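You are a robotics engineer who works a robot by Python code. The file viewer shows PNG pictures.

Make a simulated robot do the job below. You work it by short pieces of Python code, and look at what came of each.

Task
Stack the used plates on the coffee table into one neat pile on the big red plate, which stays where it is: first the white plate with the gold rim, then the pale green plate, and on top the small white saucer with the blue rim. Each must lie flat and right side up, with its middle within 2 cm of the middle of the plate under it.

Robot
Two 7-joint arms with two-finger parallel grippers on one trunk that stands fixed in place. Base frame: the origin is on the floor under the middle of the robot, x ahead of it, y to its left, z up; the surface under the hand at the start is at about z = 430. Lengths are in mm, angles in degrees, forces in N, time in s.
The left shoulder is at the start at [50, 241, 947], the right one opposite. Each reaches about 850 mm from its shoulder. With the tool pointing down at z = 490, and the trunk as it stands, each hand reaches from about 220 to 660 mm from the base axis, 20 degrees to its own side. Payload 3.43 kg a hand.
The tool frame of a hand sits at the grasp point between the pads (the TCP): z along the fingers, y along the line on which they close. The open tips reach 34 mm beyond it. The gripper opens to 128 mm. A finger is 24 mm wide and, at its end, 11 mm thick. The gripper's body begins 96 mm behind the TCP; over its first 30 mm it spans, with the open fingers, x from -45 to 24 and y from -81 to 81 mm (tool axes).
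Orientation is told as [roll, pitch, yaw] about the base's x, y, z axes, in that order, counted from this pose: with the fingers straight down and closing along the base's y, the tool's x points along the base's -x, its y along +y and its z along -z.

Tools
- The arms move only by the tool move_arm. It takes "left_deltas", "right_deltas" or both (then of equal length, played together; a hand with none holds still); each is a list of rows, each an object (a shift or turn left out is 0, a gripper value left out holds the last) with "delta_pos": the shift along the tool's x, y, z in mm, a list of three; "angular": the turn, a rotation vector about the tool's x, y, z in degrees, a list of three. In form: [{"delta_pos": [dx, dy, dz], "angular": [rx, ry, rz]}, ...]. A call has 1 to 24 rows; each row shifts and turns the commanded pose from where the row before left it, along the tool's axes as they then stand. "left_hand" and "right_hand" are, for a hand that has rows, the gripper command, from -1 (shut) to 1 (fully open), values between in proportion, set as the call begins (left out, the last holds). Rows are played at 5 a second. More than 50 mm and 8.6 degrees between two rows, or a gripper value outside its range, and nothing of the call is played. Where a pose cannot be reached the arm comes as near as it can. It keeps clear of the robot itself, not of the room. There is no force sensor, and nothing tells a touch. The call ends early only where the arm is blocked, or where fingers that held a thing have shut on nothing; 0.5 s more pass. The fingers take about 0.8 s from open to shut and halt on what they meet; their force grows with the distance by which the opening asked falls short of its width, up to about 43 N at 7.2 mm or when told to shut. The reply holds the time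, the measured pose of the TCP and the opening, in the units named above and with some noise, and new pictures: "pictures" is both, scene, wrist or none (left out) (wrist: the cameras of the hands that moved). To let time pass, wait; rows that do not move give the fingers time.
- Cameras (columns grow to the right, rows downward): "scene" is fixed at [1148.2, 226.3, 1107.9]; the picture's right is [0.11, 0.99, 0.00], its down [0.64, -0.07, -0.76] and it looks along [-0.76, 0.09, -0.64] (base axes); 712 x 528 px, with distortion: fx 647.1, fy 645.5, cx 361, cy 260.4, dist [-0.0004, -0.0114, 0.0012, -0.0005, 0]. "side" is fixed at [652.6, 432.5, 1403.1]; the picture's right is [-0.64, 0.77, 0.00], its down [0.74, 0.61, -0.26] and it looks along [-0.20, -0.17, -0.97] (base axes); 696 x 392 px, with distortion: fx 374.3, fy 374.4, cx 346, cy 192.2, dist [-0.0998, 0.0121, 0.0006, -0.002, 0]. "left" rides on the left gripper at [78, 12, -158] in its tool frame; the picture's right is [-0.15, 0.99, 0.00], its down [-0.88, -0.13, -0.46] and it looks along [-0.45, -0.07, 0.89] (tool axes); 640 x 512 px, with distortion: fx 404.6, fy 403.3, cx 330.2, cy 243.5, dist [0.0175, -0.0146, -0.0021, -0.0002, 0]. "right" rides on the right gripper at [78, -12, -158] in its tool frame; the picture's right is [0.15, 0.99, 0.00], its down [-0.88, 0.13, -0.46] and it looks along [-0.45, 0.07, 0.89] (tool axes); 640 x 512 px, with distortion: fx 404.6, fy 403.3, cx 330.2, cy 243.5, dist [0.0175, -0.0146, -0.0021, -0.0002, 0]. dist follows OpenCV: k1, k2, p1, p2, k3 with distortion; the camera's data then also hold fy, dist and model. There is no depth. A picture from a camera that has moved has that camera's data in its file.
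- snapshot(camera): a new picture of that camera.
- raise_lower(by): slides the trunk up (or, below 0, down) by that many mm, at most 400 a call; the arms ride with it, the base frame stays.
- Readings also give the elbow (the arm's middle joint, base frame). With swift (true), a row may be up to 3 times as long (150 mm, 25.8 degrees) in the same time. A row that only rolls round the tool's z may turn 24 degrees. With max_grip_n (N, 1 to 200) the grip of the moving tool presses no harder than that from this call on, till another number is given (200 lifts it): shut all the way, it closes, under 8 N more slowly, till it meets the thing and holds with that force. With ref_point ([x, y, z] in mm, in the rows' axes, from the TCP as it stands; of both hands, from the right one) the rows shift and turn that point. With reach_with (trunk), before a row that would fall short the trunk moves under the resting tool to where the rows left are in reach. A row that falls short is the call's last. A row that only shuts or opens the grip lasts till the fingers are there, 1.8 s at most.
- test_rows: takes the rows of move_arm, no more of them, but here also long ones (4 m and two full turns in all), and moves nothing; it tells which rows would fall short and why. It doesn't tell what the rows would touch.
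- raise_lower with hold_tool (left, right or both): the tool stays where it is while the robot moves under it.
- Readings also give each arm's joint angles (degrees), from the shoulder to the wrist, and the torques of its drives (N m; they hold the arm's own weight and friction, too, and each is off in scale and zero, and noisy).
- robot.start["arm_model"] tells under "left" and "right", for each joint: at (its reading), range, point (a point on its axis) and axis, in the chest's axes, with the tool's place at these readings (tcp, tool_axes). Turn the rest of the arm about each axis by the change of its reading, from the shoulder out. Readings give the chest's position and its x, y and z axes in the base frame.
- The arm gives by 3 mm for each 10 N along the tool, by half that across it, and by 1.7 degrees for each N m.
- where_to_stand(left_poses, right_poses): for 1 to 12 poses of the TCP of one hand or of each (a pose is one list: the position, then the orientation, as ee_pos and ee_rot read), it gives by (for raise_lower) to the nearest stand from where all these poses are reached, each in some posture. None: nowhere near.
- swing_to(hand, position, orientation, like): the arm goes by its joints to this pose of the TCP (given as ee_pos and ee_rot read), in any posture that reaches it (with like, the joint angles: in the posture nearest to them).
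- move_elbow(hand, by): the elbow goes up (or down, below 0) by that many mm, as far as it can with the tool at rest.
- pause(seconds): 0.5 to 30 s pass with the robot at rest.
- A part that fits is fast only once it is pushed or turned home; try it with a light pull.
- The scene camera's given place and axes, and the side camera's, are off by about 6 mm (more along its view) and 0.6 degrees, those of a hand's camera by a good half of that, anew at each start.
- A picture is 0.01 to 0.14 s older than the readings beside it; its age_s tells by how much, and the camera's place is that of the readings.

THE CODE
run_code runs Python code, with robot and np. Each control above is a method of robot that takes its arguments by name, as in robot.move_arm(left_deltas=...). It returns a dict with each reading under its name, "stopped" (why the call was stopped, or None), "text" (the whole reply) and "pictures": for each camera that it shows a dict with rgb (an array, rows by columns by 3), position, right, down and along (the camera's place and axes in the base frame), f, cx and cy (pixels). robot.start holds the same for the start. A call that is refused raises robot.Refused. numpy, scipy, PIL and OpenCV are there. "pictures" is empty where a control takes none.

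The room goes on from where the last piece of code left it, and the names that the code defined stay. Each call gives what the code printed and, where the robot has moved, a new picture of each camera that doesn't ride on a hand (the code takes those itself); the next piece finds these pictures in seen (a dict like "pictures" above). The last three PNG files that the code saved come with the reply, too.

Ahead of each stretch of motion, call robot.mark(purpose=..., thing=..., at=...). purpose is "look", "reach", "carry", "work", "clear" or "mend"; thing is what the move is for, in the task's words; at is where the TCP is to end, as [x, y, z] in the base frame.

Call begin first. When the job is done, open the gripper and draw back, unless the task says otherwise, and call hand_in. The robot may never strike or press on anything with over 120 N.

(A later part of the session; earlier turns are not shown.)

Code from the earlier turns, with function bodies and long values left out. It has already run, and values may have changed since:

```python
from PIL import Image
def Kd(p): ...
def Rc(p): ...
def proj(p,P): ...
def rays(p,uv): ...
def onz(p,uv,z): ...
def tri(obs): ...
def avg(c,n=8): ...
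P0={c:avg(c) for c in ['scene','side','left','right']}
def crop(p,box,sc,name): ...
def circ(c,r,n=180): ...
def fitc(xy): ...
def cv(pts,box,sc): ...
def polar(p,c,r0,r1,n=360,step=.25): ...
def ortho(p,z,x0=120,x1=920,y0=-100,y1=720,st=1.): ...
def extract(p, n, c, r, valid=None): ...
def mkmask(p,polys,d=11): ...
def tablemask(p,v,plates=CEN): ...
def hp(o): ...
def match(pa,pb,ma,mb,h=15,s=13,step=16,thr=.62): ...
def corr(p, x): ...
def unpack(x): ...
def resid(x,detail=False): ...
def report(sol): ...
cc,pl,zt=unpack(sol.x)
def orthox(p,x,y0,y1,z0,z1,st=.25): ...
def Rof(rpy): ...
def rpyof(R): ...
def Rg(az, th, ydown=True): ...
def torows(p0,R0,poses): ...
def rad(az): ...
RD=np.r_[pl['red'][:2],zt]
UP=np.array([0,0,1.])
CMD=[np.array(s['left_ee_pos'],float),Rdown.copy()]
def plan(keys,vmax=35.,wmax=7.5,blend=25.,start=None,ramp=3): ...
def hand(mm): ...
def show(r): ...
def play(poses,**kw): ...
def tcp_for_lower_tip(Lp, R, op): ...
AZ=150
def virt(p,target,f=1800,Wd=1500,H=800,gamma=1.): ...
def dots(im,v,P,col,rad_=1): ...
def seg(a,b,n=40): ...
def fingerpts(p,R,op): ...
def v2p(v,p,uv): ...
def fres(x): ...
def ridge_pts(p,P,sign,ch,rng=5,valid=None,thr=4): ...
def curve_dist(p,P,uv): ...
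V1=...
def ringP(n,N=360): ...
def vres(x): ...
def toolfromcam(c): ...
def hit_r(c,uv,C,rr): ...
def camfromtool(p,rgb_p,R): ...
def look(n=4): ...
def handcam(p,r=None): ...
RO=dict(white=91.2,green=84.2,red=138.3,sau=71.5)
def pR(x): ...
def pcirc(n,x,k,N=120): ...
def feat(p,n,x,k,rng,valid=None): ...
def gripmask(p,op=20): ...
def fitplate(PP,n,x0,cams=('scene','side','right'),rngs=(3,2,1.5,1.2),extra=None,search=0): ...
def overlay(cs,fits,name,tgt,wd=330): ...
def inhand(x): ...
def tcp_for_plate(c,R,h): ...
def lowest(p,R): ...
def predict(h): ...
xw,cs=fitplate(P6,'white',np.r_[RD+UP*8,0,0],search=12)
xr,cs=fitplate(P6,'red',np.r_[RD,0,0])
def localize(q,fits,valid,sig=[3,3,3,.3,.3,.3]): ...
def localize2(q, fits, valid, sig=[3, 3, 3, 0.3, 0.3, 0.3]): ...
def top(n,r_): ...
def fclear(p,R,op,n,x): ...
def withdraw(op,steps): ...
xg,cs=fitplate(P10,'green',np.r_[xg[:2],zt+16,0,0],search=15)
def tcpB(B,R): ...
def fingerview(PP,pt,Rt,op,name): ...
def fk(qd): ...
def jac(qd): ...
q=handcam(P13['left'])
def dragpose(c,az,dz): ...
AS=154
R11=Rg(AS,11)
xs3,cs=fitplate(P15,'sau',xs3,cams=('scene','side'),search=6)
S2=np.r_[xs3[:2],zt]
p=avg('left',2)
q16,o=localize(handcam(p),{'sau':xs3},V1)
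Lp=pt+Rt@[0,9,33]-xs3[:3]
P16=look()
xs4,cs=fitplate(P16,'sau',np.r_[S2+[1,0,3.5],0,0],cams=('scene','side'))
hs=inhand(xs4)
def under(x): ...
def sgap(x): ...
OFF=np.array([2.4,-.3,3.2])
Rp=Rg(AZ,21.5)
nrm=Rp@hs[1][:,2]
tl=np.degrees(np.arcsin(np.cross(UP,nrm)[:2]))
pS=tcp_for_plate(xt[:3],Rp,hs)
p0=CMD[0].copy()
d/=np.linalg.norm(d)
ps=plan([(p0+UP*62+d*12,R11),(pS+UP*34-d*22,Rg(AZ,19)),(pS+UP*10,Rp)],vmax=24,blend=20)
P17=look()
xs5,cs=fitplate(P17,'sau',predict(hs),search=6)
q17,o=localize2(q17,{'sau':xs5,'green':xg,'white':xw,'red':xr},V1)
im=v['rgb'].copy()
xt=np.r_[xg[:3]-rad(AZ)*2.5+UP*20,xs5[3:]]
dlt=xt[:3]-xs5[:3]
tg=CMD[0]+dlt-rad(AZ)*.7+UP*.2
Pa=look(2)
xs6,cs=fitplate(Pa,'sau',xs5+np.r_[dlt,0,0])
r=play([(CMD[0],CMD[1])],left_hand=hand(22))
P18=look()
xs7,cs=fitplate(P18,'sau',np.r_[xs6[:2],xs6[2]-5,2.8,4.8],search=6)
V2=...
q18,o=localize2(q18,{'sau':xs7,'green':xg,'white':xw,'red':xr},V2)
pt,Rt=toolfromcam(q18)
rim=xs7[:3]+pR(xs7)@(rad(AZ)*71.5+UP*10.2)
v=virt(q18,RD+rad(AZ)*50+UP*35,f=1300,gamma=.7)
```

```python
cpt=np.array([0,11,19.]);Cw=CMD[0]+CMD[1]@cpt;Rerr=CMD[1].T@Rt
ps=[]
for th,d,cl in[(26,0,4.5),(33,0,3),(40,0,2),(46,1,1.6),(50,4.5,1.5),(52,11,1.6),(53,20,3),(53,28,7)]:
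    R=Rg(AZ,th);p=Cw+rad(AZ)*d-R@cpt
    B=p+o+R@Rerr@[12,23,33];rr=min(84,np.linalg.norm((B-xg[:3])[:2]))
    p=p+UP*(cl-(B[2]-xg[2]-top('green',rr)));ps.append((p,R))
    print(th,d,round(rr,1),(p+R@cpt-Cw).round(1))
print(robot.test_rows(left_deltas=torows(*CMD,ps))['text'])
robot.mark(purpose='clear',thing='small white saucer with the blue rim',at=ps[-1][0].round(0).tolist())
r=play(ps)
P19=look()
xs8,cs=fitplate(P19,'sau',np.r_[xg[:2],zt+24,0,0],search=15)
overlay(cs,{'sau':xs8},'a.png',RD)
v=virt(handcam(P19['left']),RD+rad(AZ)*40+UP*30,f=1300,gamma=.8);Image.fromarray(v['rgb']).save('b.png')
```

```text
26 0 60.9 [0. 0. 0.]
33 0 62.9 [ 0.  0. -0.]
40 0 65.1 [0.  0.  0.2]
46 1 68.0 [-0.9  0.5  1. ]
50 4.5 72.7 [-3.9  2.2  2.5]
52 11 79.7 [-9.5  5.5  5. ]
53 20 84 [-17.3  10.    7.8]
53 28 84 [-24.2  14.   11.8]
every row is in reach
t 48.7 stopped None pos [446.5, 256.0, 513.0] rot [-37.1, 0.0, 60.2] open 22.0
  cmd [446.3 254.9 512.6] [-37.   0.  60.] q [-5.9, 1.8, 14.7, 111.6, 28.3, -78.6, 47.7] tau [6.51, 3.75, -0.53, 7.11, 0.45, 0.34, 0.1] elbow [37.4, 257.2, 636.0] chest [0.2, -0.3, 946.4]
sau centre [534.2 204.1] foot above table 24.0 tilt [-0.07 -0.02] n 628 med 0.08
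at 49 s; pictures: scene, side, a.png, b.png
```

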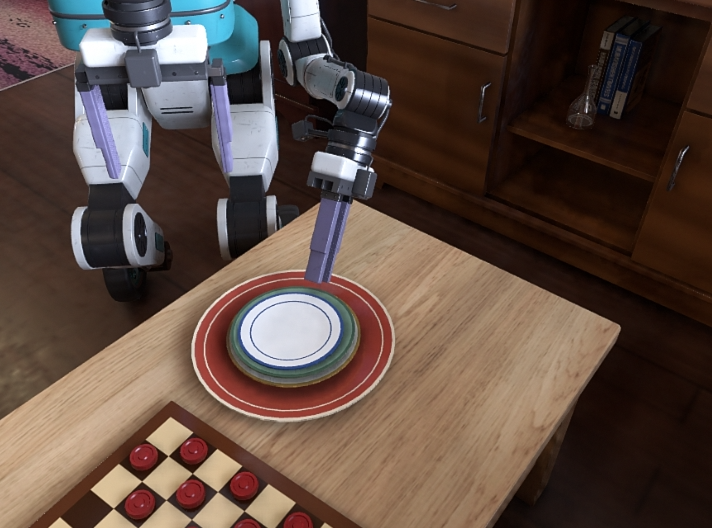

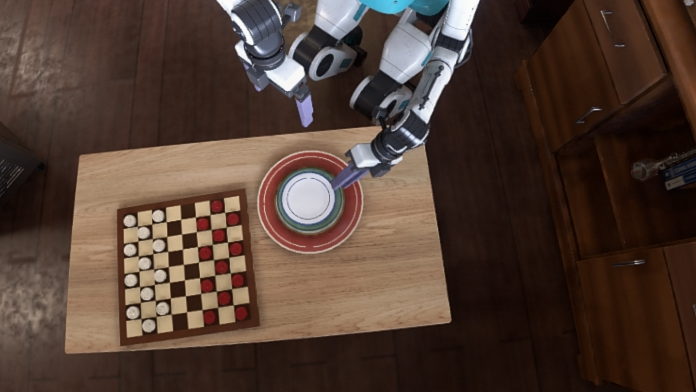

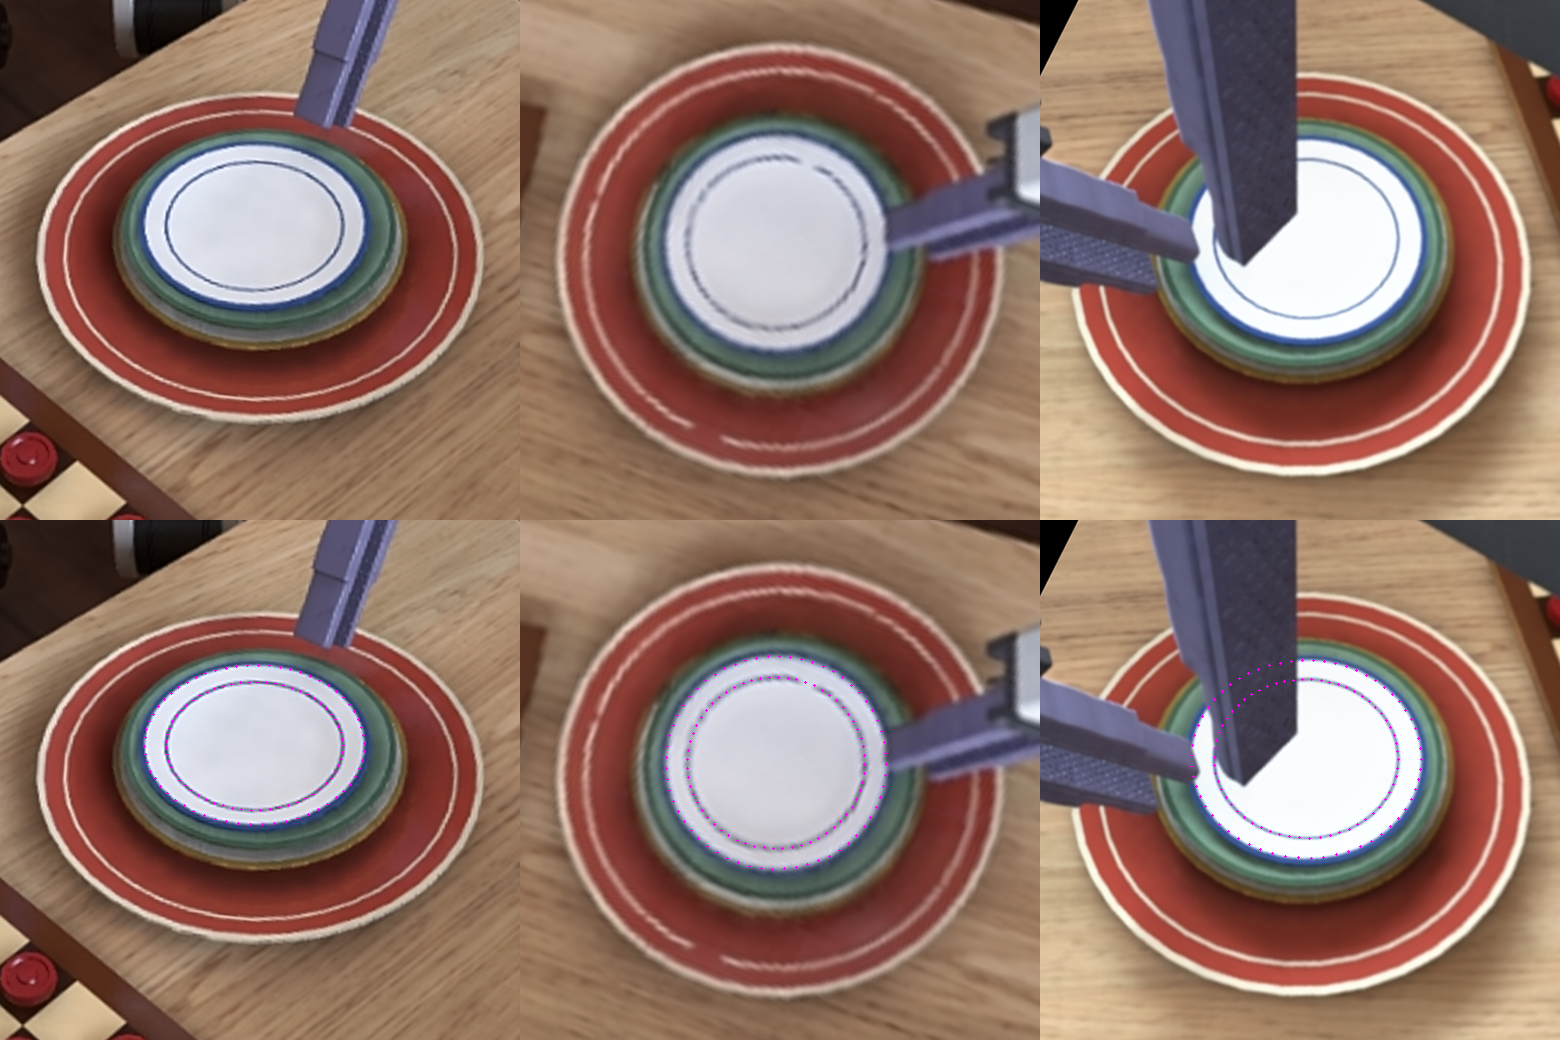

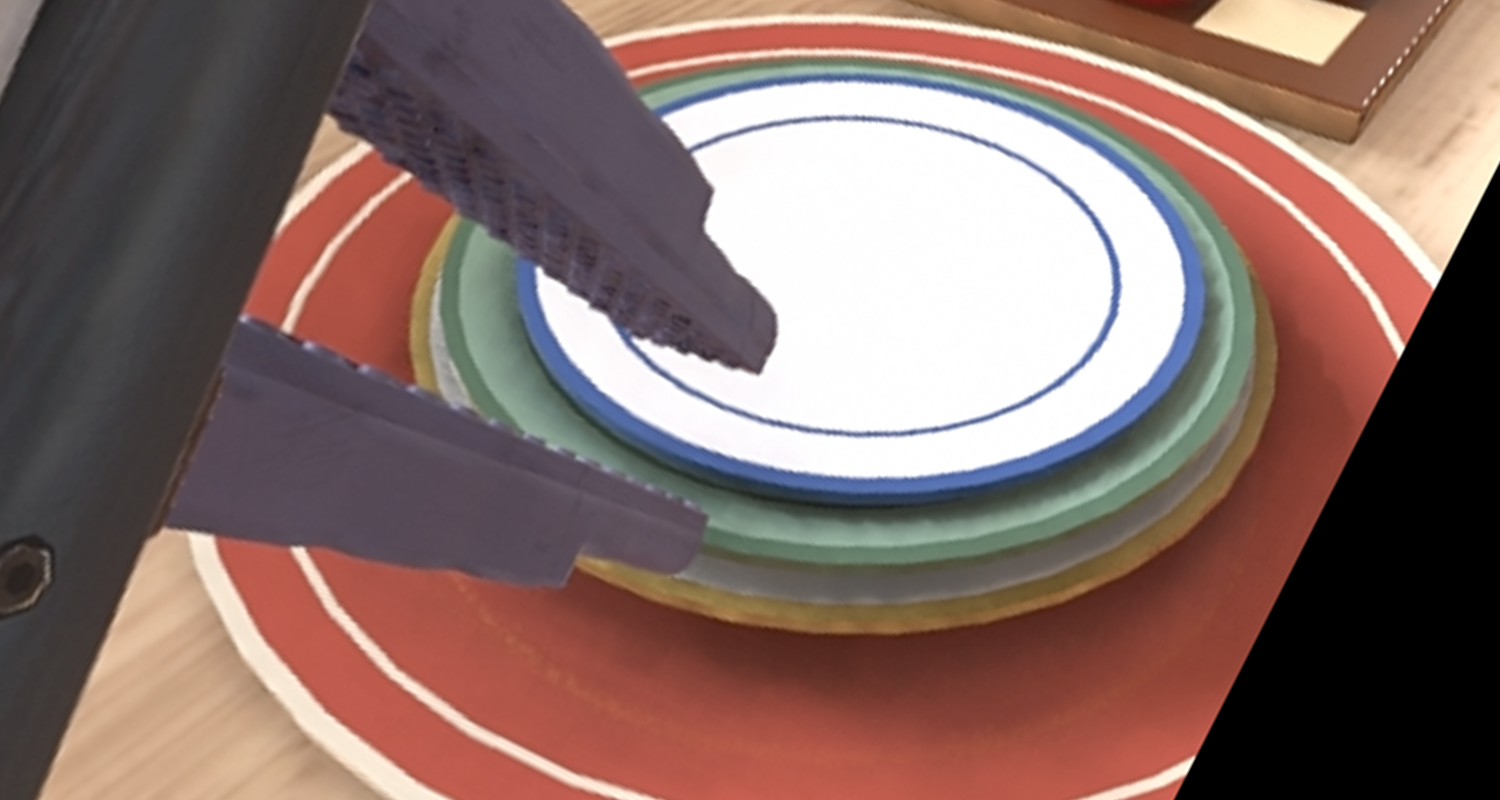

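```python
end=np.array([400,390,630.])
ps=plan([(CMD[0]+[-12,18,50],CMD[1]),(end,CMD[1])],vmax=32,blend=20,ramp=2)
print(len(ps),robot.test_rows(left_deltas=torows(*CMD,ps))['text'])
robot.mark(purpose='clear',thing='pile of plates',at=end.tolist())
r=play(ps,left_hand=1)
P20=look(6)
xs9,cs=fitplate(P20,'sau',xs8)
xr9,cs=fitplate(P20,'red',xr)
print('red moved',np.linalg.norm(xr9[:2]-RD[:2]).round(1),'white-red',np.linalg.norm(xw[:2]-xr9[:2]).round(1),'green-white',np.linalg.norm(xg[:2]-xw[:2]).round(1),'sau-green',np.linalg.norm(xs9[:2]-xg[:2]).round(1))
ims=[]
for c,p in cs.items():
    vv=virt(p,RD+UP*20,f=560/300*np.linalg.norm(RD-p['position']),Wd=560,H=560);im=vv['rgb'].copy()
    for n,x in(('white',xw),('green',xg)):dots(im,vv,x[:3]+circ([0,0,19.5],RO[n],40),(255,0,255) if n=='white' else (255,255,0))
    ims.append(np.vstack([vv['rgb'],im]))
Image.fromarray(np.hstack(ims)).save('a.png')
crop(np.hstack([P0['side']['rgb'][110:370,50:470],P20['side']['rgb'][110:370,50:470]]),(0,0,840,260),2,'b.png')
```

```text
8 every row is in reach
t 51.4 stopped None pos [399.8, 391.9, 630.9] rot [-36.6, -0.1, 60.1] open 128.0
  cmd [400. 390. 630.] [-37.   0.  60.] q [-4.4, 20.3, 35.6, 119.9, 52.0, -99.7, 49.8] tau [5.05, 7.85, 1.27, 5.33, 0.37, 0.59, 0.18] elbow [44.8, 358.5, 658.3] chest [0.2, -0.3, 946.6]
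sau centre [534.3 204.1] foot above table 24.2 tilt [-0.06 -0.03] n 651 med 0.08
red centre [533.3 207.7] foot above table 0.2 tilt [ 0.03 -0.02] n 685 med 0.1
red moved 0.2 white-red 0.8 green-white 0.9 sau-green 3.3
at 51 s; pictures: scene, side, a.png, b.png
```

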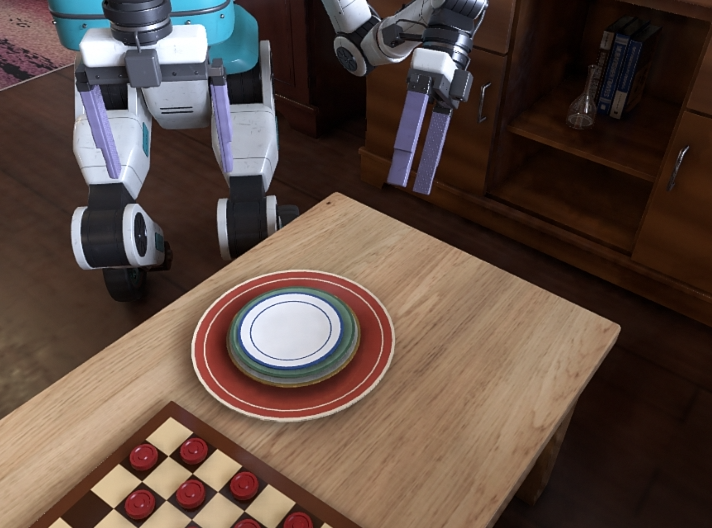

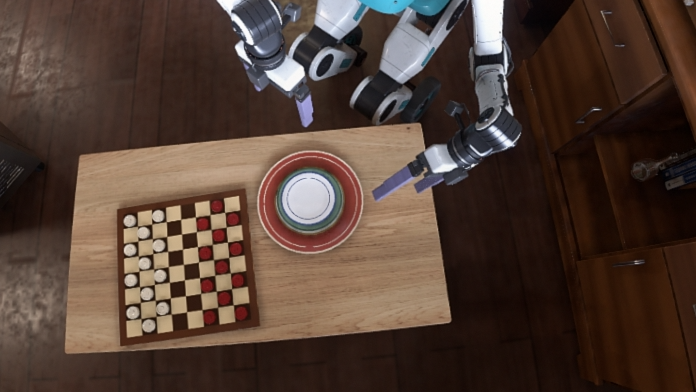

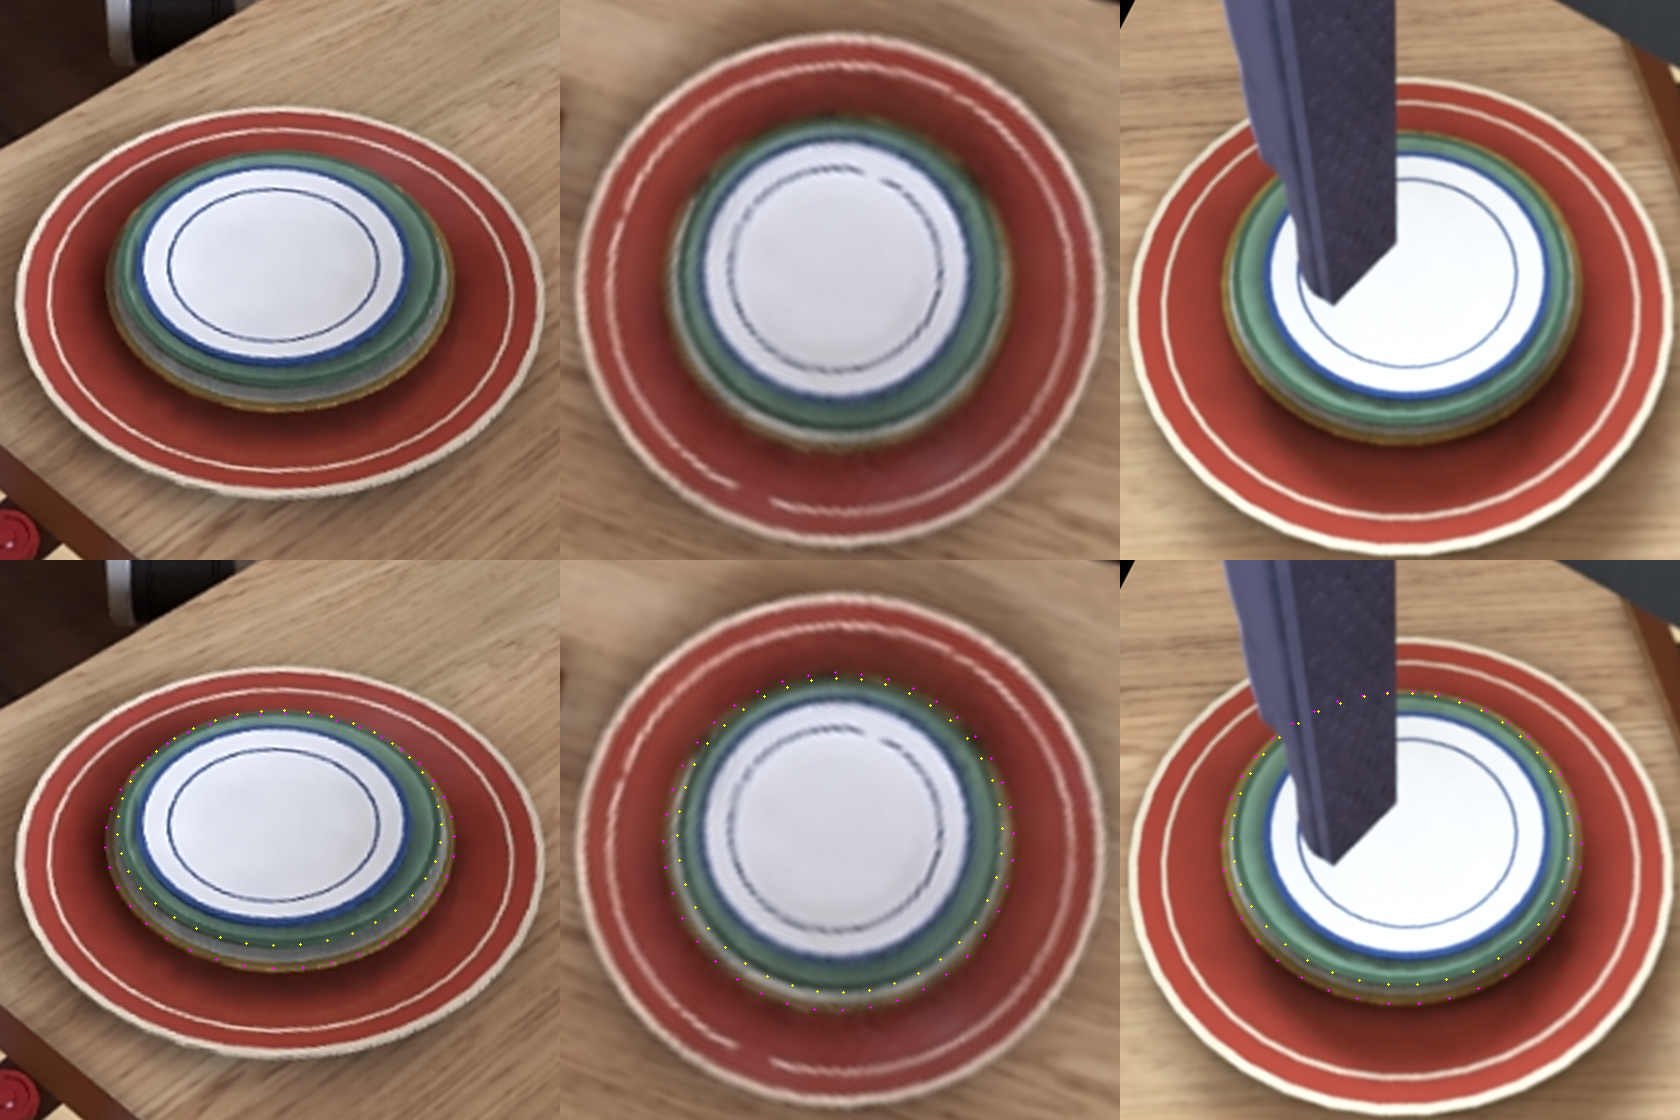

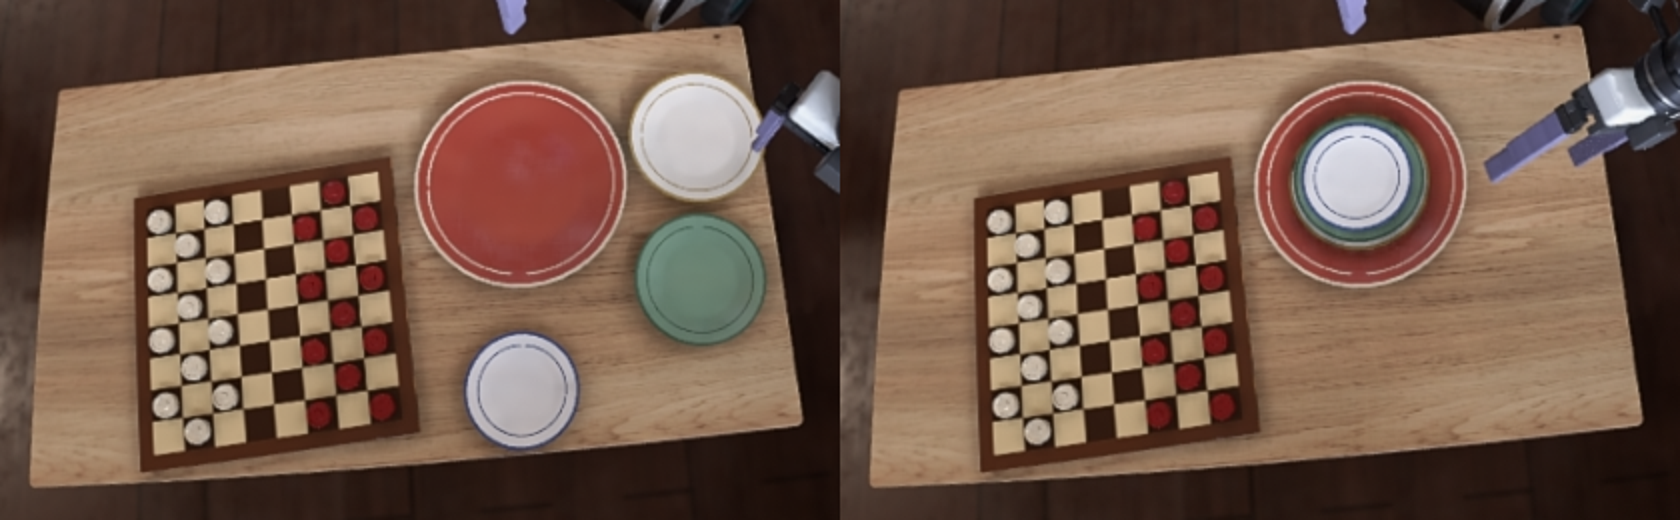

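Request:
hand_in()

```text
Handed in.
```

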